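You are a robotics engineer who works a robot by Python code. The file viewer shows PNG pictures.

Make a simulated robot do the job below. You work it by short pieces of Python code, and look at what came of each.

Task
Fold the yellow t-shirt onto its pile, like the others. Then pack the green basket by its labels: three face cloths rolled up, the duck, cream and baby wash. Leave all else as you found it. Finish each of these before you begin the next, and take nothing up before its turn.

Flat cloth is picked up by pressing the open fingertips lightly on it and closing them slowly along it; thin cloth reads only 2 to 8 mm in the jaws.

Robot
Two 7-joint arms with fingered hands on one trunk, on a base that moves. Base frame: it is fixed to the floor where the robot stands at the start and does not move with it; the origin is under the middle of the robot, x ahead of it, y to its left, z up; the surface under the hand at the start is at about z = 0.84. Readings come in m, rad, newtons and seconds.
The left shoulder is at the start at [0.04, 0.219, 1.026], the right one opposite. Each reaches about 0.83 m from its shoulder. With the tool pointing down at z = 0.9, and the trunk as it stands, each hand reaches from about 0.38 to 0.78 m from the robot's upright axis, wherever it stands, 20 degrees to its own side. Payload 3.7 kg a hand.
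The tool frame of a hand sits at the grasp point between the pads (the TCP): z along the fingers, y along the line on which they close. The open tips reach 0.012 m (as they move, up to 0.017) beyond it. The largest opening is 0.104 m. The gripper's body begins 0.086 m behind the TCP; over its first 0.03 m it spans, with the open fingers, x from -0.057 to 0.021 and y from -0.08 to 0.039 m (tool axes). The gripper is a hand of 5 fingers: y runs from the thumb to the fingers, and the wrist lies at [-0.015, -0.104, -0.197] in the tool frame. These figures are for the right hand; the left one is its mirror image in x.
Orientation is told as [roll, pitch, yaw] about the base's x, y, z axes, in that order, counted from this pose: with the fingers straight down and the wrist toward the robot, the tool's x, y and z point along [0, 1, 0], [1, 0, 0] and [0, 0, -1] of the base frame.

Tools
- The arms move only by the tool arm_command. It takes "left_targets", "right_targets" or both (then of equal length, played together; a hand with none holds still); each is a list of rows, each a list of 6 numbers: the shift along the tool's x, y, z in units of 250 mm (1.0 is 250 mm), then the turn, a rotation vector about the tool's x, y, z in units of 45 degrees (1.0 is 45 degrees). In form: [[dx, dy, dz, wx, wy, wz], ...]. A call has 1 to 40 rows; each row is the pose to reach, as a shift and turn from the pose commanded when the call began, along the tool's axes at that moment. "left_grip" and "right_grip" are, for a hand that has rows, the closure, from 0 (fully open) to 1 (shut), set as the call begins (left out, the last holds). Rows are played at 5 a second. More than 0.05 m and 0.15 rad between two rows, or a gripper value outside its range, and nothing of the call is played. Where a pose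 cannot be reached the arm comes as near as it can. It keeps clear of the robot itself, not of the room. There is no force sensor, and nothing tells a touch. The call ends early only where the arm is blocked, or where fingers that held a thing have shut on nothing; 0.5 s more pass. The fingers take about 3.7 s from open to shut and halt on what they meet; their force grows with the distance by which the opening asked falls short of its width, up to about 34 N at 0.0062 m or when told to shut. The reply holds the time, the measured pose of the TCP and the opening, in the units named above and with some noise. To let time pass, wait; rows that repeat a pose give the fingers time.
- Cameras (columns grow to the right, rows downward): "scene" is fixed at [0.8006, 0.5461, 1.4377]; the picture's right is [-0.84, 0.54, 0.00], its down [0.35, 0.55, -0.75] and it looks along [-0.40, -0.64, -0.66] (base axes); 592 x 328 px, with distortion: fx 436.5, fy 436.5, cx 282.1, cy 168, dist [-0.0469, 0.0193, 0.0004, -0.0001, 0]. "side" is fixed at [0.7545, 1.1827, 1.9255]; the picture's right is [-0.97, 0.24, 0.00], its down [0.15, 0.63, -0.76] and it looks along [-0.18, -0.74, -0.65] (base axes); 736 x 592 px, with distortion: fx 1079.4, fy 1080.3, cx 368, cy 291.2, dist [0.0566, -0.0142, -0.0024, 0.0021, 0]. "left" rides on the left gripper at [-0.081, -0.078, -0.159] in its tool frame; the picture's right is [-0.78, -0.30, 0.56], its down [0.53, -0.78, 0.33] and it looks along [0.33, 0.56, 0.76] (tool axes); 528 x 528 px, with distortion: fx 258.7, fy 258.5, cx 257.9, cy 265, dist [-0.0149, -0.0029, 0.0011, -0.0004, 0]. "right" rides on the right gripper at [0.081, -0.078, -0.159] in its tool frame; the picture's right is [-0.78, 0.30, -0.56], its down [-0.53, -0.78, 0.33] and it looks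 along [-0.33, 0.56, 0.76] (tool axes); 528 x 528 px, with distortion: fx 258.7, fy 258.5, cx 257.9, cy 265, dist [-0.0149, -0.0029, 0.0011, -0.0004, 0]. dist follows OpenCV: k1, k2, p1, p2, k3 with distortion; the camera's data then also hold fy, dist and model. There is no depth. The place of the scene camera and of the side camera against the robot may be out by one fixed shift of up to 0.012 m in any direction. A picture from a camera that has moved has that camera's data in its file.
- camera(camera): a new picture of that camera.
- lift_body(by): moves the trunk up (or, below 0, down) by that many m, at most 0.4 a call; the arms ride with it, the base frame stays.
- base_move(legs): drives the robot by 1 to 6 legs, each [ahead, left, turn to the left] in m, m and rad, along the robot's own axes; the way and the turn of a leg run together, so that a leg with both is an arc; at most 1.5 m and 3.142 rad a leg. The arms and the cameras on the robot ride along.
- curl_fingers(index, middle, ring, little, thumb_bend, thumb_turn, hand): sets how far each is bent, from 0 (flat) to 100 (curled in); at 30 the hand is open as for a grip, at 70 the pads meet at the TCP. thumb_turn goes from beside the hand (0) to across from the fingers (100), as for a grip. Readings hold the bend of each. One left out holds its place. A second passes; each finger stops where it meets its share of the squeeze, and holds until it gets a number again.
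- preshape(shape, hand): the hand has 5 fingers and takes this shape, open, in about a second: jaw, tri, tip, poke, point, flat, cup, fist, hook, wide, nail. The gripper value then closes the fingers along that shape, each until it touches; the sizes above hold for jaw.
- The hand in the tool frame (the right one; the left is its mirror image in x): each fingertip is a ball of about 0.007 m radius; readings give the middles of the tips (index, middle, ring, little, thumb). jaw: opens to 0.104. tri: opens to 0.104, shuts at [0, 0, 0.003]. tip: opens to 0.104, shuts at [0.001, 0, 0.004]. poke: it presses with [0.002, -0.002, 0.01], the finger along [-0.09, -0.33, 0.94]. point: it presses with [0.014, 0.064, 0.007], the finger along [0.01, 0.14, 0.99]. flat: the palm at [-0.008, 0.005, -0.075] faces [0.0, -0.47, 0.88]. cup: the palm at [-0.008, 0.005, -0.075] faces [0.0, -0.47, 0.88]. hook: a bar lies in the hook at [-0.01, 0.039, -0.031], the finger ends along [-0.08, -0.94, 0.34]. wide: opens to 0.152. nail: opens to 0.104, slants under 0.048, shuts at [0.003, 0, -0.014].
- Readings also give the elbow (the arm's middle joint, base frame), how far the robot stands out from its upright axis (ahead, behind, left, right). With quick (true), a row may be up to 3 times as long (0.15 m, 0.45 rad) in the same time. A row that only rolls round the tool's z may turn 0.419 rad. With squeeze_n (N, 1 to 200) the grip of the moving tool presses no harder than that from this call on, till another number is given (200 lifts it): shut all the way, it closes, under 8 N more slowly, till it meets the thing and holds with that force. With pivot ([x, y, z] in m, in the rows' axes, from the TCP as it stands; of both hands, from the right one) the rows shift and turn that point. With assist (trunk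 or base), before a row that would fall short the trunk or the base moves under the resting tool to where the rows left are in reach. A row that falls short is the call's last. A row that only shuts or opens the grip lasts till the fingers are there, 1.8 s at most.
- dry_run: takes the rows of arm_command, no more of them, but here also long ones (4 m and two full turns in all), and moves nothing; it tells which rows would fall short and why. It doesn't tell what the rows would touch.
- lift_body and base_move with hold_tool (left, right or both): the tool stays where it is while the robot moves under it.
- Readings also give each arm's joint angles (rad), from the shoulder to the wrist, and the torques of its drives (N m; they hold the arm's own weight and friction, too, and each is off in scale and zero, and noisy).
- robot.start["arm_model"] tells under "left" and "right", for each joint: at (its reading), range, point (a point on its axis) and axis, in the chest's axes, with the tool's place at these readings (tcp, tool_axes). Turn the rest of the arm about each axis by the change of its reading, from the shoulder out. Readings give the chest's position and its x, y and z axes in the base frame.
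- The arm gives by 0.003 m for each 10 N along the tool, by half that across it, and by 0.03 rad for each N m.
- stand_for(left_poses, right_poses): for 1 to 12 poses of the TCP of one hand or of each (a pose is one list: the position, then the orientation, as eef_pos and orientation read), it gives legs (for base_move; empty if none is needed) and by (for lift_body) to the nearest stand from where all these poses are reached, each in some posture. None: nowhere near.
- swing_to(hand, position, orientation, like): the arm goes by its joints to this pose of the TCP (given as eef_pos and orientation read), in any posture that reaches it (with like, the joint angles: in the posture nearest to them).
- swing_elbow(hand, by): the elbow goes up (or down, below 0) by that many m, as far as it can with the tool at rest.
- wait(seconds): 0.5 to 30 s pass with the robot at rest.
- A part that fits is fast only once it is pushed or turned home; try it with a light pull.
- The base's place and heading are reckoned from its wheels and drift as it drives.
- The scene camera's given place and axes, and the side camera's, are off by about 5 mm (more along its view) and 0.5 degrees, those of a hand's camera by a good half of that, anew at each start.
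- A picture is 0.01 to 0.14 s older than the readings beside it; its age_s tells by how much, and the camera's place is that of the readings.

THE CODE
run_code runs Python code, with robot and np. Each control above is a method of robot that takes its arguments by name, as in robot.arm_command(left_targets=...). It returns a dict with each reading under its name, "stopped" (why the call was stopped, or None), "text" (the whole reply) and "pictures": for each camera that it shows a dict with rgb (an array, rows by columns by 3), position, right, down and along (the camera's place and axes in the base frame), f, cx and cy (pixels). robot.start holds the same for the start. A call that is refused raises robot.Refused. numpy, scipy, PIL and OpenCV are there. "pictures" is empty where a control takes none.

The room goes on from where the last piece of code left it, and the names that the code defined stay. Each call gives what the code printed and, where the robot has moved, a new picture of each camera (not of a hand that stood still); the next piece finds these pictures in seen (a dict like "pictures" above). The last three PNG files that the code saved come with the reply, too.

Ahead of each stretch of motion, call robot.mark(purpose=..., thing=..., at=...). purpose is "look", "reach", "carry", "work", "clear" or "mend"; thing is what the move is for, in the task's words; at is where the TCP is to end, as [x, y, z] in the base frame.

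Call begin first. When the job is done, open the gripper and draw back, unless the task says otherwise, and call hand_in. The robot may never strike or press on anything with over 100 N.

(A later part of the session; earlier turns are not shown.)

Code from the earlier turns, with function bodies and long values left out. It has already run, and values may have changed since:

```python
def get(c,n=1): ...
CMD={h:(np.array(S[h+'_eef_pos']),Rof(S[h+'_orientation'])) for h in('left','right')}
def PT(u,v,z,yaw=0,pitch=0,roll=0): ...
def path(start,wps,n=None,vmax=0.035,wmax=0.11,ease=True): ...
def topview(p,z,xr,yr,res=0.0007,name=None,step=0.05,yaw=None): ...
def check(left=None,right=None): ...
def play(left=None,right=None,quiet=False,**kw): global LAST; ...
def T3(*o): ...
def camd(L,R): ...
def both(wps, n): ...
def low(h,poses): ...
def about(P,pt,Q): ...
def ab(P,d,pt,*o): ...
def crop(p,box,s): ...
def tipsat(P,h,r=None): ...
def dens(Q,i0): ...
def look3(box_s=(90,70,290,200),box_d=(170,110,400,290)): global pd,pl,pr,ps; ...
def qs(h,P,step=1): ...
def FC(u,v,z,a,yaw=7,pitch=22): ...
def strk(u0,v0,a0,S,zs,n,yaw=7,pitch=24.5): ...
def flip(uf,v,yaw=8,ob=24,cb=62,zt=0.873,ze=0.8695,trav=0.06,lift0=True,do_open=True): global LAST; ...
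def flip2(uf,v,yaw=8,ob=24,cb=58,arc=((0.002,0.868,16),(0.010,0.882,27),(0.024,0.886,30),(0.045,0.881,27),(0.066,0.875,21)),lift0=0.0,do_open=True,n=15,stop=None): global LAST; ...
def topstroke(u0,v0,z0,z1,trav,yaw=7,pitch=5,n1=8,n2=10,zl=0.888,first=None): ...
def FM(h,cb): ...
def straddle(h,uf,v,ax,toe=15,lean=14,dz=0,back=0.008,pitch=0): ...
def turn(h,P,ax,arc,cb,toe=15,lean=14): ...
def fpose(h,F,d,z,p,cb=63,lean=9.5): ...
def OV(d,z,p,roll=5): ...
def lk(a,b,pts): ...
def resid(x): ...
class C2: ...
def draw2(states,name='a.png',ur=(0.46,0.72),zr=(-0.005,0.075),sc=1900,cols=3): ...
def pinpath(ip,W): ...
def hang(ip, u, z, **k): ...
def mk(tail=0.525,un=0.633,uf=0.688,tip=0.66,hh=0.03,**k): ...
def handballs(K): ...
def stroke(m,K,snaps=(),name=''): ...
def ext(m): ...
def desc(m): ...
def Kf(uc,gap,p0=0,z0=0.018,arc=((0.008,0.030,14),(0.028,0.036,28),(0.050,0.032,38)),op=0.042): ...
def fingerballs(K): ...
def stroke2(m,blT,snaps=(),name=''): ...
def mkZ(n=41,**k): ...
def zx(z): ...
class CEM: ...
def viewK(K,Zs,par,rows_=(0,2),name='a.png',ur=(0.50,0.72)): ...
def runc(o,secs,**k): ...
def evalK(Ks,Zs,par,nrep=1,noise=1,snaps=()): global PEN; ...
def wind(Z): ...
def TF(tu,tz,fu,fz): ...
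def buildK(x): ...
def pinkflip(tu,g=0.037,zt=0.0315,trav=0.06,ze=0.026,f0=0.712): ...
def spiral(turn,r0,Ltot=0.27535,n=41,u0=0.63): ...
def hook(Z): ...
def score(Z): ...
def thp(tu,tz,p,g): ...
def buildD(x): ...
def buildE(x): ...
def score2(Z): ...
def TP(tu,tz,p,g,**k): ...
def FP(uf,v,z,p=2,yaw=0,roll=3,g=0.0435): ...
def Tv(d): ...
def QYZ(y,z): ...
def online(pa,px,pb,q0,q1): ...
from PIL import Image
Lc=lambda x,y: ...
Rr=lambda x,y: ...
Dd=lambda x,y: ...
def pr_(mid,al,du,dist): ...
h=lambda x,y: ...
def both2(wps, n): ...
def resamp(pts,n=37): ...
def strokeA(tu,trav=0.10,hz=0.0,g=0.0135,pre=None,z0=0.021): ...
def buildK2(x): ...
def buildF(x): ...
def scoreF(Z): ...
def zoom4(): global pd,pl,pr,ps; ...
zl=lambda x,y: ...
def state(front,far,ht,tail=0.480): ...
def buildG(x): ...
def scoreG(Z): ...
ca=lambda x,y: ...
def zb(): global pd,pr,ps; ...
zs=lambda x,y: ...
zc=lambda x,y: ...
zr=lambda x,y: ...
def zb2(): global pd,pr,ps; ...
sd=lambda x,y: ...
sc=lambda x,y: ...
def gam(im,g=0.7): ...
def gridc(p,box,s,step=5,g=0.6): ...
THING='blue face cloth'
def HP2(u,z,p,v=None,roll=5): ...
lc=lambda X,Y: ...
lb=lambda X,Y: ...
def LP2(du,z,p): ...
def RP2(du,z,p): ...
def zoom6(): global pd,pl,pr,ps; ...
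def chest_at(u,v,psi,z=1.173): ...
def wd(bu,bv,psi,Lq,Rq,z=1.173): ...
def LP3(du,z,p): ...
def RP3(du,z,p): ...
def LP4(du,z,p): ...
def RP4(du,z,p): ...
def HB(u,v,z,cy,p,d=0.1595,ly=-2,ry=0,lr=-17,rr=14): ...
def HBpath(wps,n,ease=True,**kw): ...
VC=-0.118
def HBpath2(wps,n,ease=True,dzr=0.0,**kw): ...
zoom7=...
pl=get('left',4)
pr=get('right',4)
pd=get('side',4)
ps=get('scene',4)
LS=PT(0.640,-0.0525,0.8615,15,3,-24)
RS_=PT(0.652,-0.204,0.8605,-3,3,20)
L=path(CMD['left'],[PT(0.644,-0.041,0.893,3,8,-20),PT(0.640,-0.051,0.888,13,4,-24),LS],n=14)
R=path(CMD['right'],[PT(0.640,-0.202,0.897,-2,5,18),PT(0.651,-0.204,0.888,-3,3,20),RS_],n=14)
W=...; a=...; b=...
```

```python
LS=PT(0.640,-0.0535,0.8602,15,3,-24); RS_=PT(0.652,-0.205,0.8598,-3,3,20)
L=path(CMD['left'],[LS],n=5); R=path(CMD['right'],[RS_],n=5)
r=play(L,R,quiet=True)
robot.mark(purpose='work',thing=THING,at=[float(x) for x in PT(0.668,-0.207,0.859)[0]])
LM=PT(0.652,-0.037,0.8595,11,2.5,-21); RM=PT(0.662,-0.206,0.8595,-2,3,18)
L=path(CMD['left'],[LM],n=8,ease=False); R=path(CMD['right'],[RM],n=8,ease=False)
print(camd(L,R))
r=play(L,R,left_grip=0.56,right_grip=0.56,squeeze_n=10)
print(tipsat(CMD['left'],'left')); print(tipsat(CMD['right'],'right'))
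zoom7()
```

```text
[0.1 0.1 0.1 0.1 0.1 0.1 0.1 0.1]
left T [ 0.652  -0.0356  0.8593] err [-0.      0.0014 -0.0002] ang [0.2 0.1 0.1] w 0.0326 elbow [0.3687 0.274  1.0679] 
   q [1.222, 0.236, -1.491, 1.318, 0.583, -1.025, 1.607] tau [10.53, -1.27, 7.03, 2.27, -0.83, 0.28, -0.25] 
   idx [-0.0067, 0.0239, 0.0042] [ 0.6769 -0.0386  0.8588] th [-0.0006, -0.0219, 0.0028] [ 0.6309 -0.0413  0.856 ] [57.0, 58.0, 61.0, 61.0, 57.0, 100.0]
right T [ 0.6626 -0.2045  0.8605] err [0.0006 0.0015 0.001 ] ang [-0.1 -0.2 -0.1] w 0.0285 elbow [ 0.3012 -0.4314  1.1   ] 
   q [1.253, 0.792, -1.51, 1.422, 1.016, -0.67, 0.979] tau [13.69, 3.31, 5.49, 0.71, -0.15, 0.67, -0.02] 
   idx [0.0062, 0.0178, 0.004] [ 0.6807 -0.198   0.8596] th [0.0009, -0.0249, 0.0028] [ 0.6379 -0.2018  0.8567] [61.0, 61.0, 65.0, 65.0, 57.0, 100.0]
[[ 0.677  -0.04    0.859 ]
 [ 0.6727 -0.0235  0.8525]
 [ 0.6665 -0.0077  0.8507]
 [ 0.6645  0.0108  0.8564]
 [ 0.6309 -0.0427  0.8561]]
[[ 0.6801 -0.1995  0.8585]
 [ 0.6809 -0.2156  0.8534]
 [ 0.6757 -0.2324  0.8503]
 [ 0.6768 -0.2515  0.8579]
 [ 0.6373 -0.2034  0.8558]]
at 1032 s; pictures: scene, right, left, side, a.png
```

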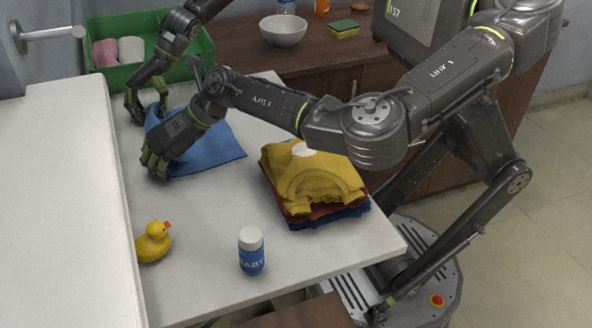

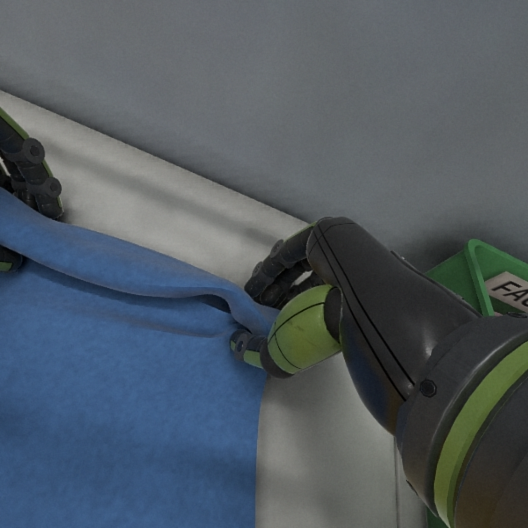

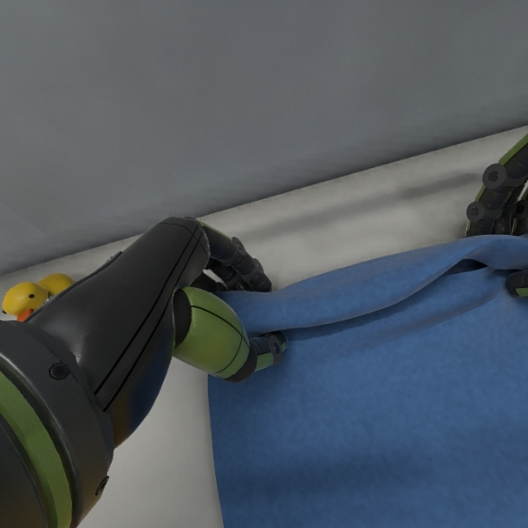

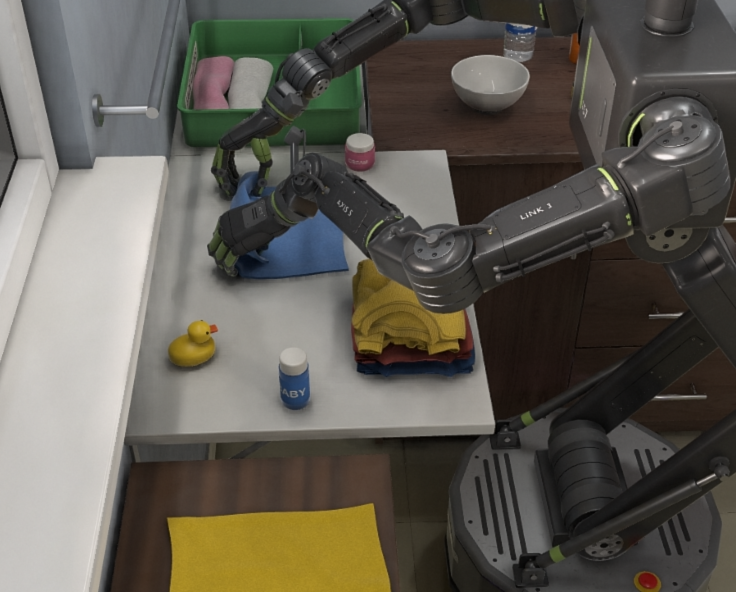

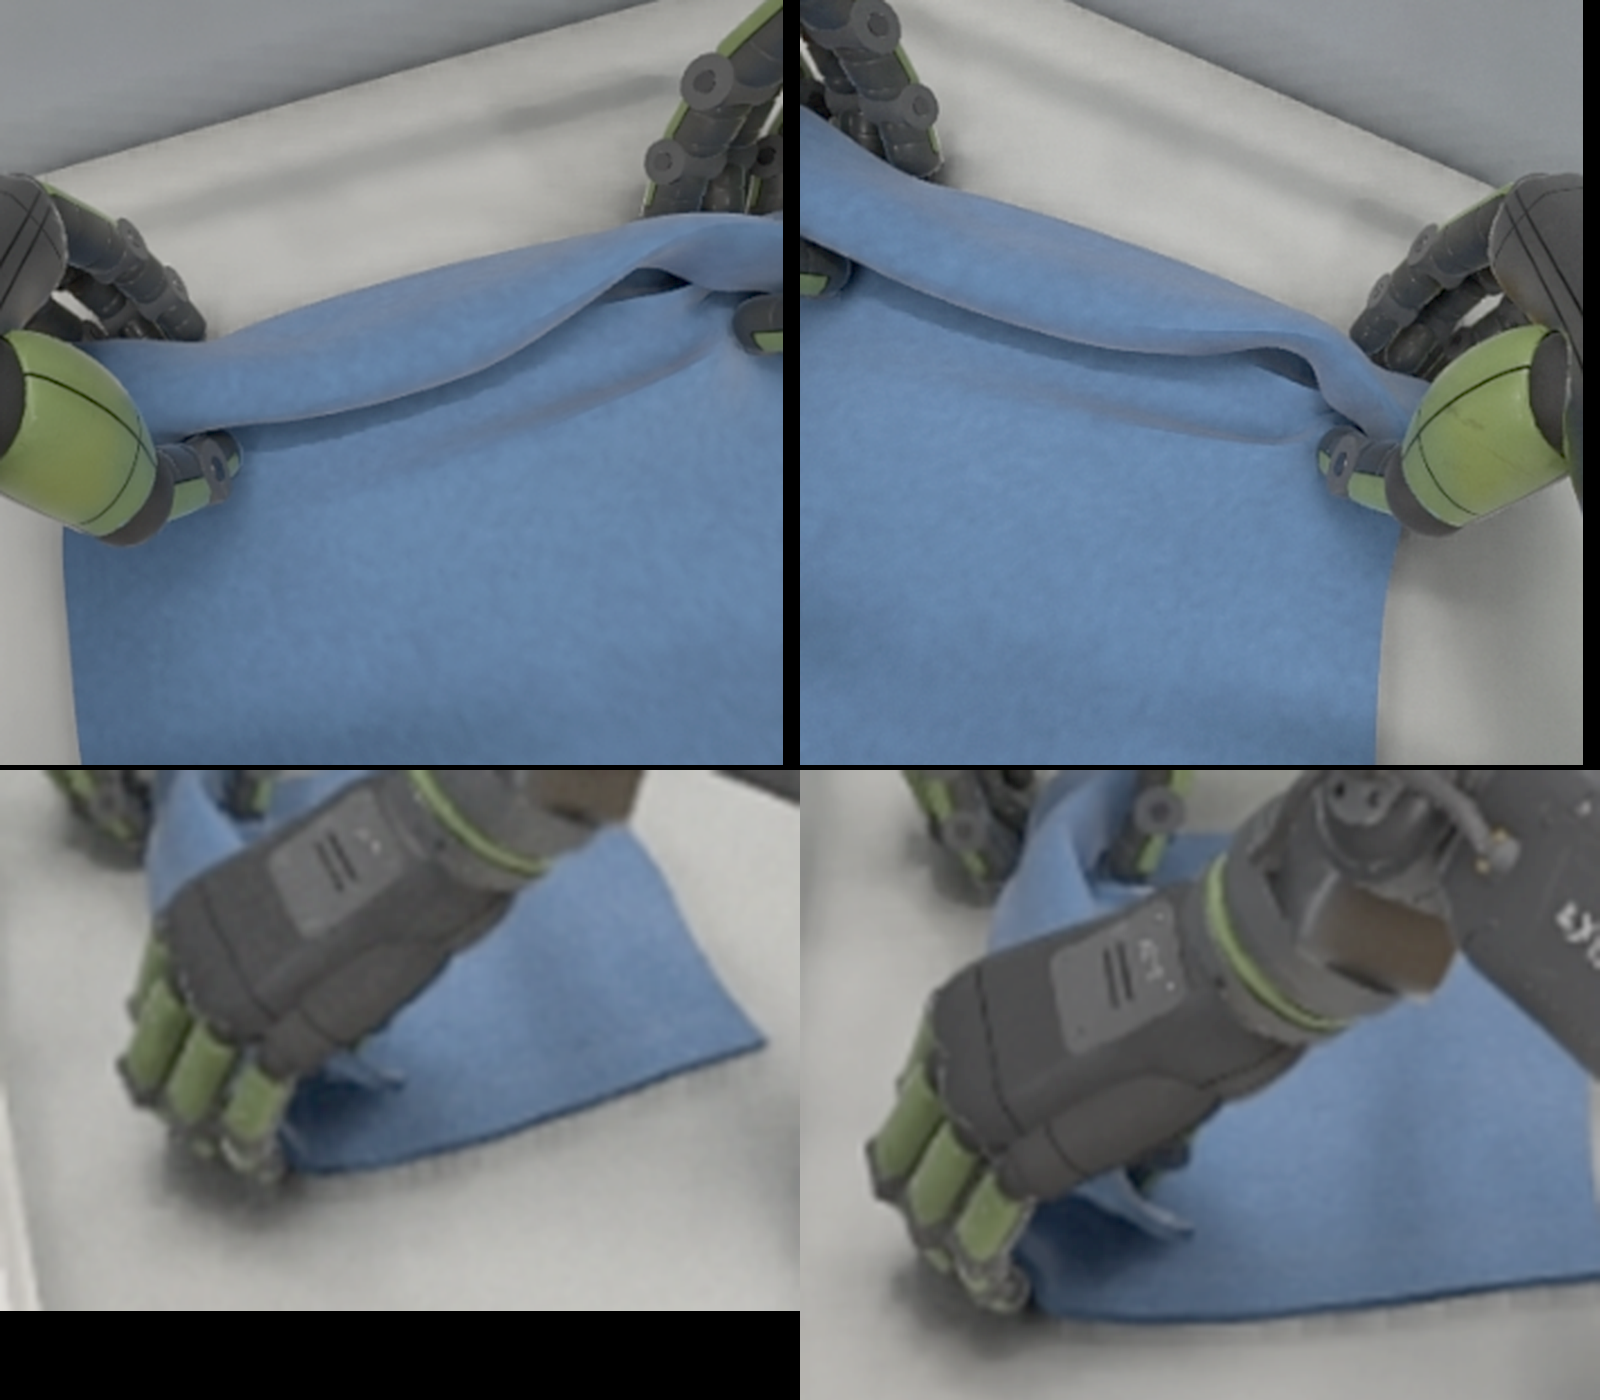

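```python
pl=get('left',4); pr=get('right',4); pd=get('side',4); ps=get('scene',4)
print(T3((pd,268.5,262),(ps,187,162)))
W=Image.new('RGB',(1600,1400))
W.paste(gridc(pl,(368,205,528,335),5,step=20),(0,0)); W.paste(gridc(pr,(160,245,320,375),5,step=20),(800,0))
W.paste(gridc(ps,(135,130,215,190),10,step=10),(0,700)); W.paste(gridc(pd,(205,215,305,290),8,step=10),(800,700))
gam(W,0.6).save('a.png')
W=Image.new('RGB',(1600,700))
W.paste(gridc(ps,(118,85,198,145),10,step=10),(0,0)); W.paste(gridc(pd,(205,150,305,225),8,step=10),(800,0))
gam(W,0.6).save('b.png')
```

```text
(array([ 0.6138, -0.0217,  0.8452]), [0.0002, 0.0002])
at 1032 s; pictures: a.png, b.png
```

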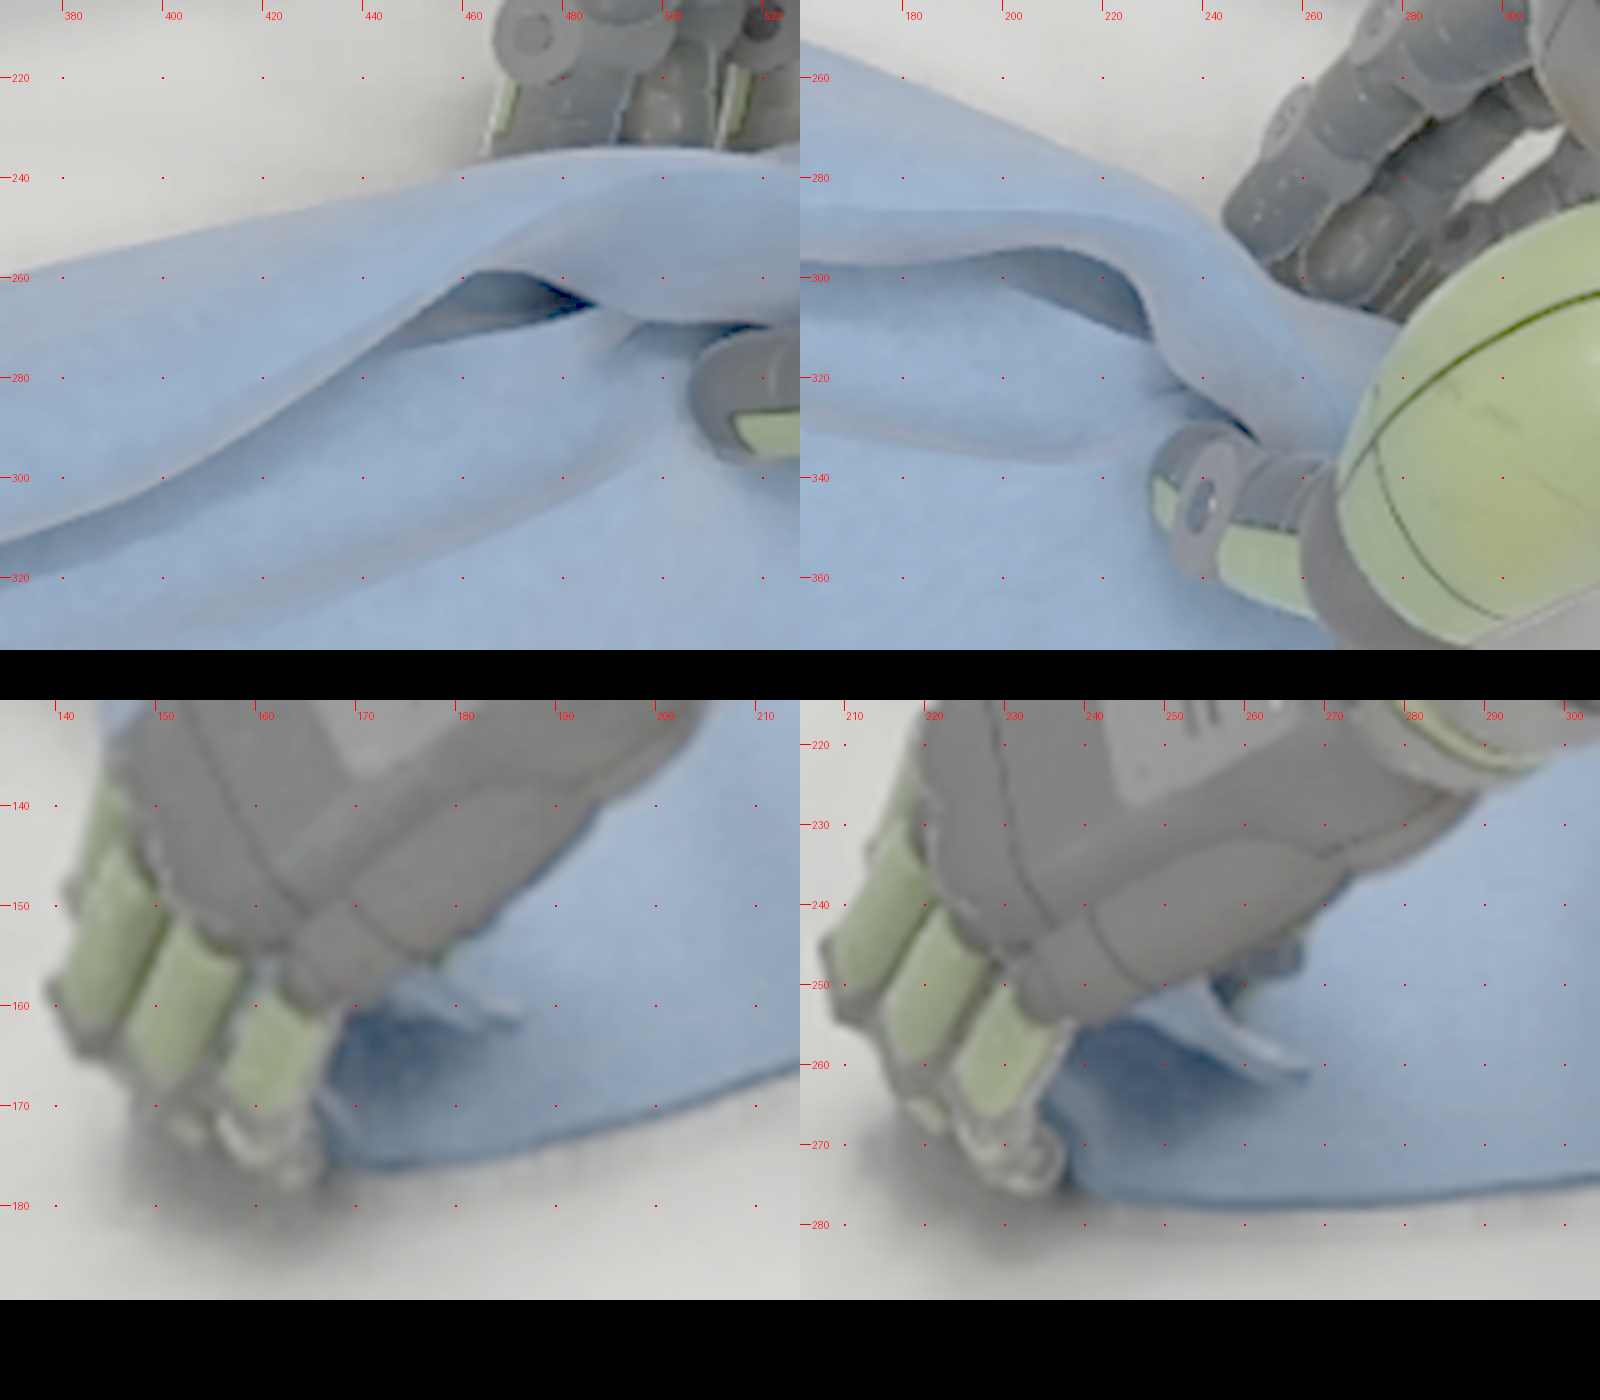

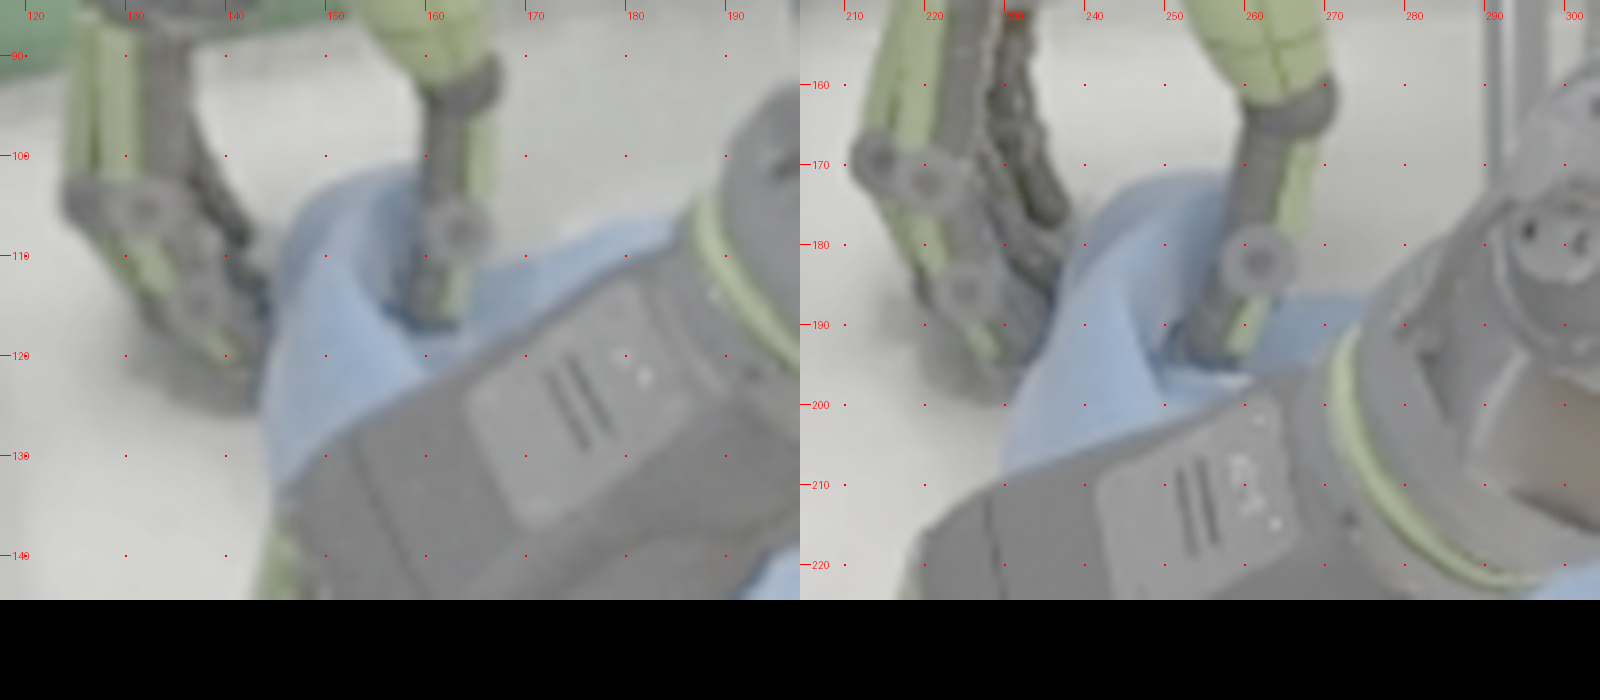

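```python
LE=PT(0.658,-0.028,0.866,1,3,-18); RE=PT(0.663,-0.206,0.8665,0,3,15)
L=path(CMD['left'],[PT(0.653,-0.034,0.8655,7,2,-20),LE],n=5,ease=False)+[LE]*3
R=path(CMD['right'],[PT(0.662,-0.206,0.866,-1,2,17),RE],n=5,ease=False)+[RE]*3
print(camd(L,R))
r=play(L,R,left_grip=1,right_grip=1,squeeze_n=10)
zoom7()
```

```text
[0.11 0.11 0.11 0.11 0.11 0.11 0.11 0.11]
left T [ 0.6578 -0.0264  0.8661] err [-0.0002  0.0016  0.0001] ang [-0.2  0.1  0.1] w 0.017 elbow [0.3706 0.2856 1.0789] 
   q [1.257, 0.274, -1.497, 1.29, 0.719, -0.916, 1.356] tau [11.02, -0.89, 7.4, 2.08, -0.66, 0.44, -0.26] 
   idx [-0.0056, 0.0131, 0.0033] [ 0.6711 -0.0325  0.8654] th [-0.0011, -0.0083, 0.0012] [ 0.6496 -0.028   0.8649] [67.0, 65.0, 67.0, 67.0, 65.0, 100.0]
right T [ 0.6635 -0.2047  0.8671] err [0.0005 0.0013 0.0006] ang [ 0.  0. -0.] w 0.0111 elbow [ 0.3059 -0.4284  1.1059] 
   q [1.283, 0.78, -1.518, 1.421, 1.033, -0.712, 0.925] tau [14.43, 2.44, 6.22, 0.5, -0.27, 0.83, 0.04] 
   idx [0.0065, 0.0097, 0.0034] [ 0.6732 -0.1976  0.866 ] th [0.0013, -0.0117, 0.0024] [ 0.6519 -0.2028  0.8645] [70.0, 68.0, 70.0, 70.0, 64.0, 100.0]
at 1034 s; pictures: scene, right, left, side, a.png
```

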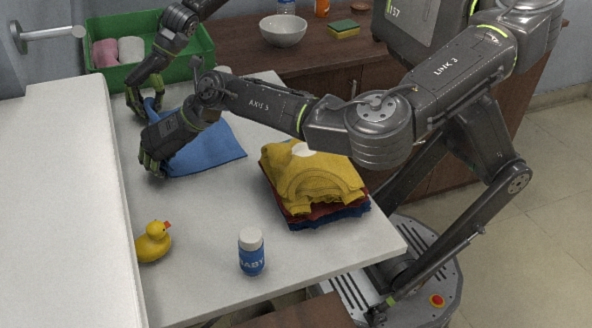

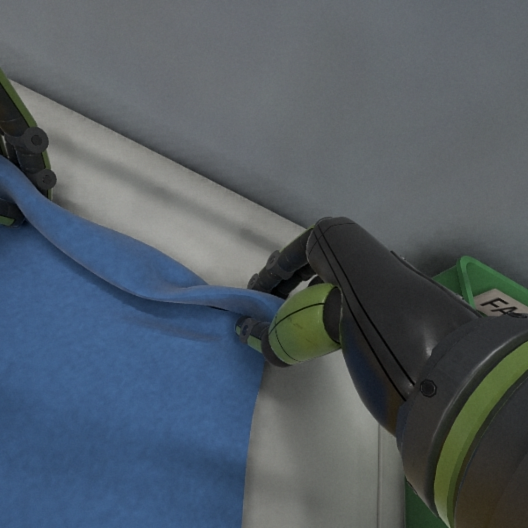

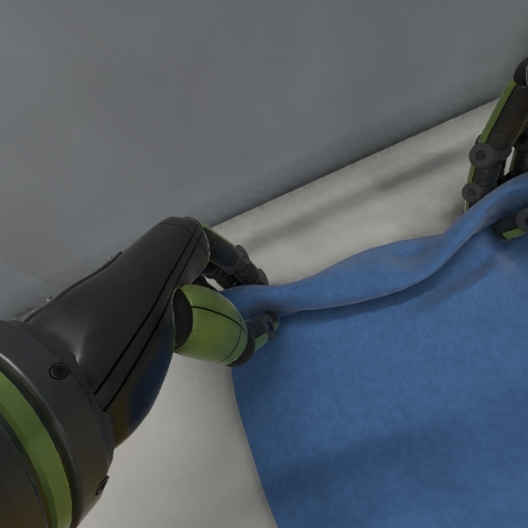

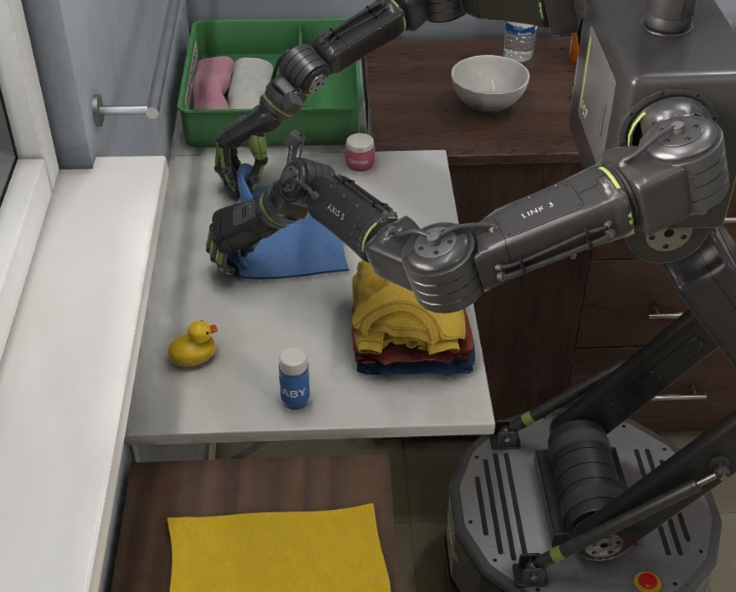

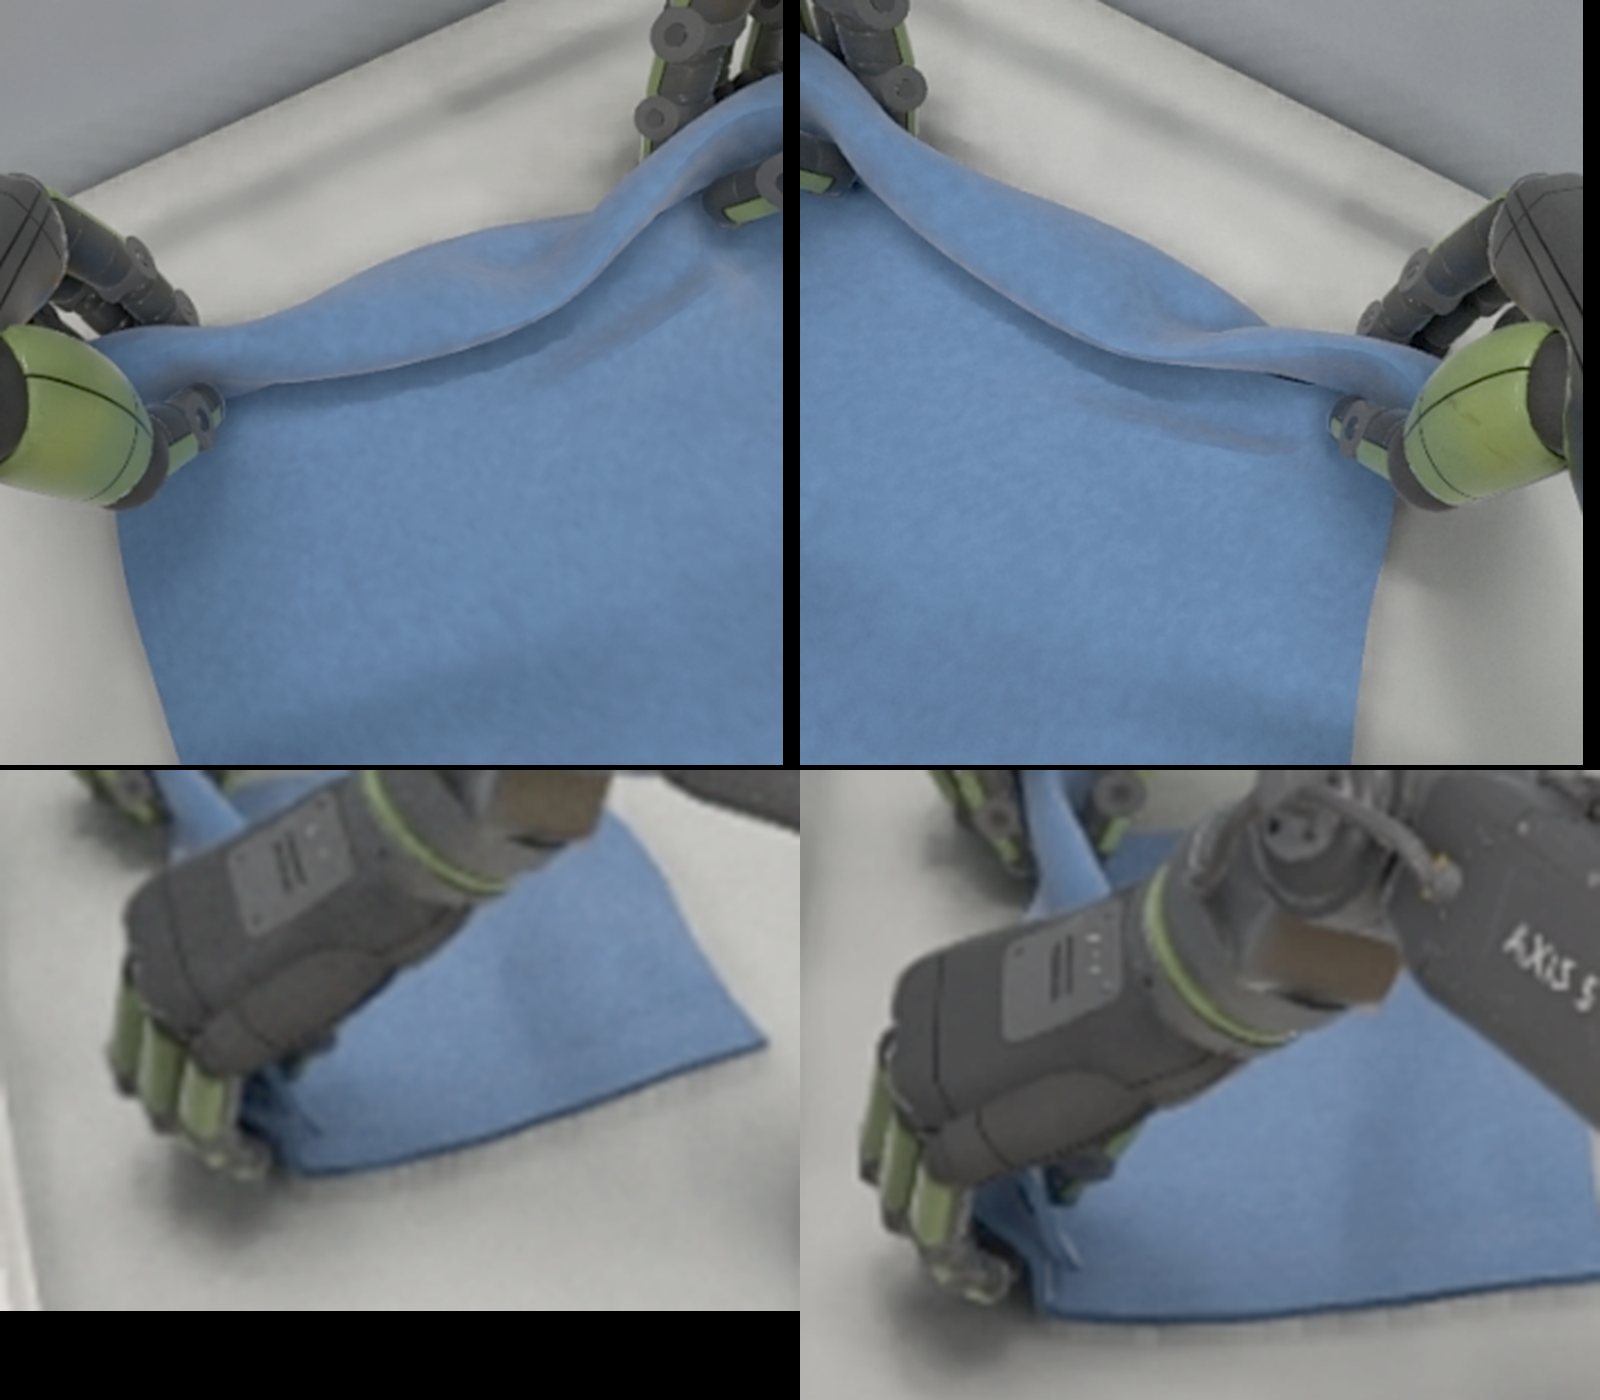

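```python
def LP5(du,z,p): return PT(0.658+du,-0.028,z,0,p,-17)
def RP5(du,z,p): return PT(0.663+du,-0.206,z,0,p,14)
wl=[(-0.002,0.873,10),(-0.012,0.875,19),(-0.024,0.871,26),(-0.031,0.868,29)]
wr=[(-0.002,0.874,10),(-0.013,0.876,19),(-0.026,0.872,26),(-0.034,0.868,29)]
L=path(CMD['left'],[LP5(*w) for w in wl],n=9); R=path(CMD['right'],[RP5(*w) for w in wr],n=9)
if check(L,R):
    robot.mark(purpose='work',thing=THING,at=[float(x) for x in R[-1][0]])
    r=play(L,R)
    zoom7()
```

```text
left elbow lowest [0.3409 0.3134 1.0274] last [0.3409 0.3134 1.0274] v range 0.285 0.3134 wrist last [0.4464 0.044  0.9785] maxerr 0.0000 q [ 1.06  0.37 -1.54  1.61 -0.11 -1.    1.76]
right elbow lowest [ 0.2383 -0.4649  1.0448] last [ 0.2383 -0.4649  1.0448] v range -0.4649 -0.4339 wrist last [ 0.4466 -0.2682  0.9815] maxerr 0.0000 q [ 0.87  0.93 -1.27  1.77 -0.03 -0.62  1.56]
every row is in reach
left T [ 0.6263 -0.0261  0.8673] err [-0.0007  0.0019 -0.0007] ang [0.  0.3 0.2] w 0.0081 elbow [0.341  0.3165 1.032 ] 
   q [1.084, 0.375, -1.564, 1.614, -0.096, -1.005, 1.778] tau [9.45, -0.7, 7.55, 2.67, -1.05, 0.1, -0.35] 
   idx [-0.0058, 0.0127, 0.0042] [ 0.6386 -0.0328  0.8714] th [-0.002, -0.0058, 0.0009] [ 0.6214 -0.0283  0.8643] [66.0, 68.0, 70.0, 70.0, 67.0, 100.0]
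right T [ 0.6289 -0.2047  0.869 ] err [-0.0001  0.0013  0.001 ] ang [ 0.   0.2 -0. ] w 0.0056 elbow [ 0.2363 -0.4636  1.047 ] 
   q [0.876, 0.935, -1.271, 1.773, -0.019, -0.62, 1.553] tau [10.87, 5.33, 5.56, 1.8, -0.54, 0.34, 0.03] 
   idx [0.0067, 0.0085, 0.004] [ 0.6374 -0.1972  0.8711] th [0.001, -0.0107, 0.0028] [ 0.6207 -0.2031  0.8617] [69.0, 67.0, 71.0, 71.0, 66.0, 100.0]
at 1037 s; pictures: scene, right, left, side, a.png
```

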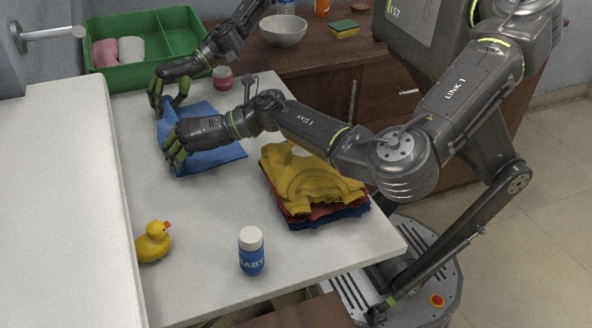

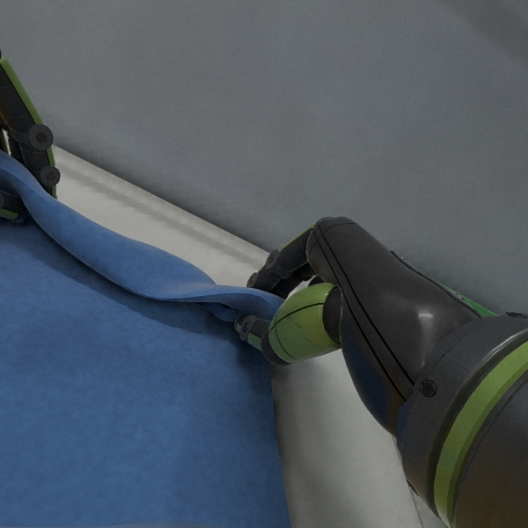

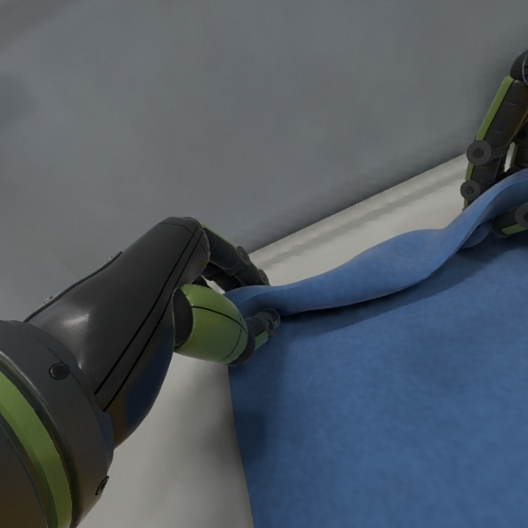

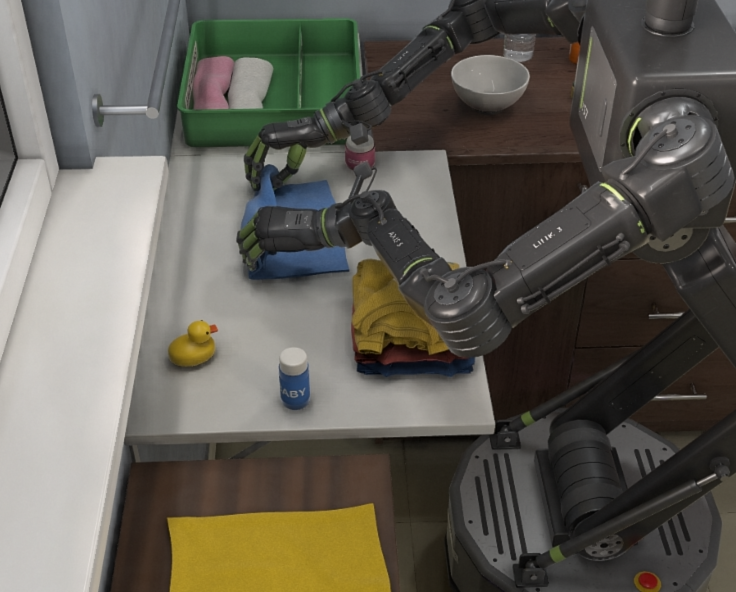

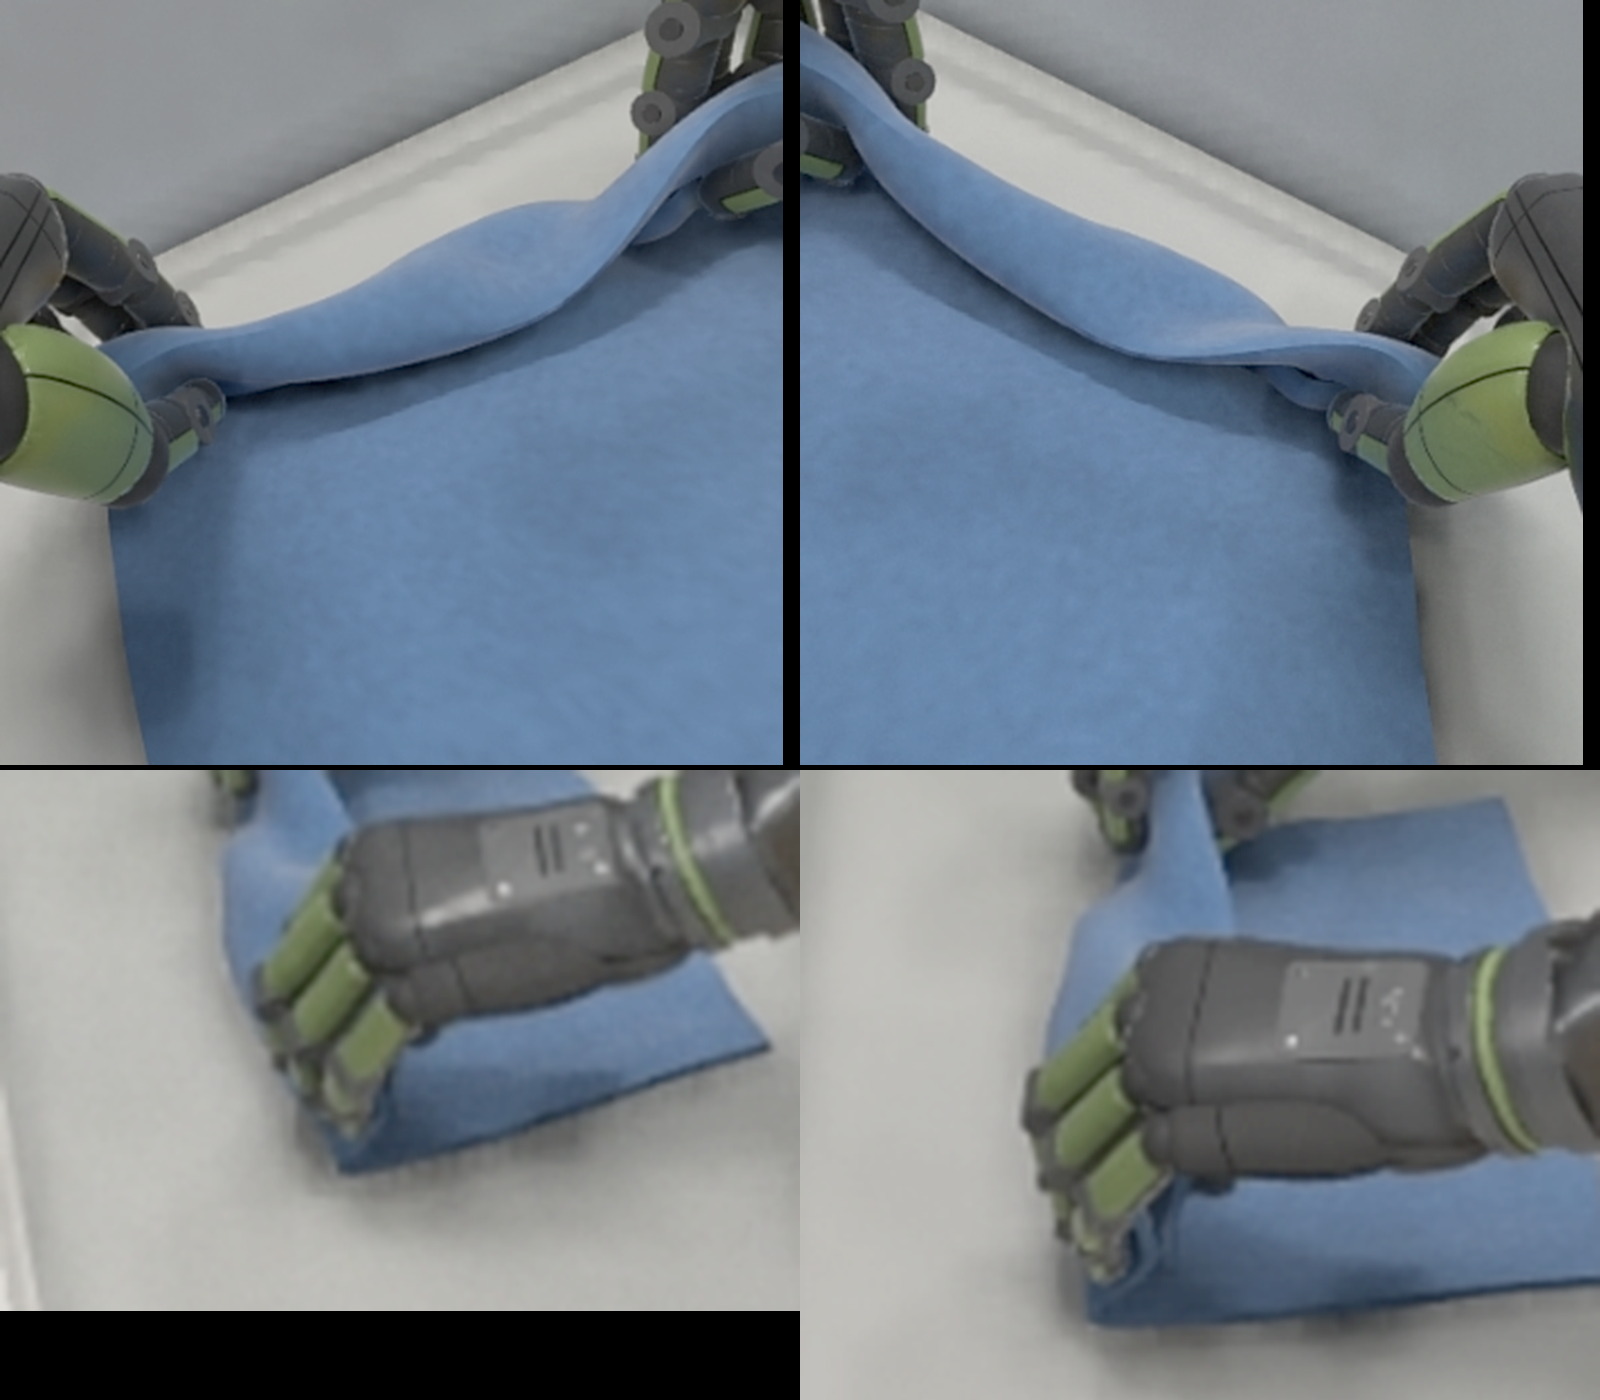

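```python
wl=[(-0.040,0.8695,24),(-0.053,0.872,17)]; wr=[(-0.043,0.8695,24),(-0.055,0.872,17)]
L=path(CMD['left'],[LP5(*w) for w in wl],n=7,ease=False); R=path(CMD['right'],[RP5(*w) for w in wr],n=7,ease=False)
r=play(L,R,left_grip=0.64,right_grip=0.64,squeeze_n=10)
print(tipsat(CMD['left'],'left')); print(tipsat(CMD['right'],'right'))
zoom7((140,100,273,190),(215,170,365,290))
```

```text
left T [ 0.6049 -0.0263  0.8718] err [-0.0001  0.0017 -0.0002] ang [0.3 0.1 0.1] w 0.037 elbow [0.3494 0.3202 1.0521] 
   q [1.152, 0.387, -1.536, 1.665, 0.236, -1.058, 1.648] tau [9.86, 0.21, 7.8, 2.42, -1.01, 0.27, -0.32] 
   idx [-0.0064, 0.0256, 0.0037] [ 0.6299 -0.0335  0.8776] th [0.0005, -0.0268, 0.003] [ 0.5801 -0.0267  0.8612] [56.0, 55.0, 56.0, 56.0, 56.0, 100.0]
right T [ 0.608  -0.2046  0.8727] err [-0.      0.0014  0.0007] ang [ 0.2  0.1 -0. ] w 0.0377 elbow [ 0.2488 -0.4704  1.0828] 
   q [1.066, 0.97, -1.408, 1.817, 0.4, -0.703, 1.367] tau [12.19, 4.45, 5.86, 2.12, -0.44, 0.46, 0.01] 
   idx [0.0056, 0.0257, 0.0041] [ 0.6333 -0.1982  0.8777] th [0.0, -0.0267, 0.003] [ 0.5833 -0.2038  0.8622] [55.0, 55.0, 55.0, 56.0, 56.0, 100.0]
[[ 0.63   -0.0352  0.8779]
 [ 0.6316 -0.0185  0.8726]
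 [ 0.6325 -0.0012  0.8716]
 [ 0.6323  0.0166  0.8798]
 [ 0.5803 -0.0284  0.8613]]
[[ 0.6333 -0.1996  0.877 ]
 [ 0.635  -0.2156  0.8729]
 [ 0.6363 -0.233   0.8722]
 [ 0.6346 -0.25    0.8813]
 [ 0.5833 -0.2053  0.8614]]
at 1039 s; pictures: scene, right, left, side, a.png
```

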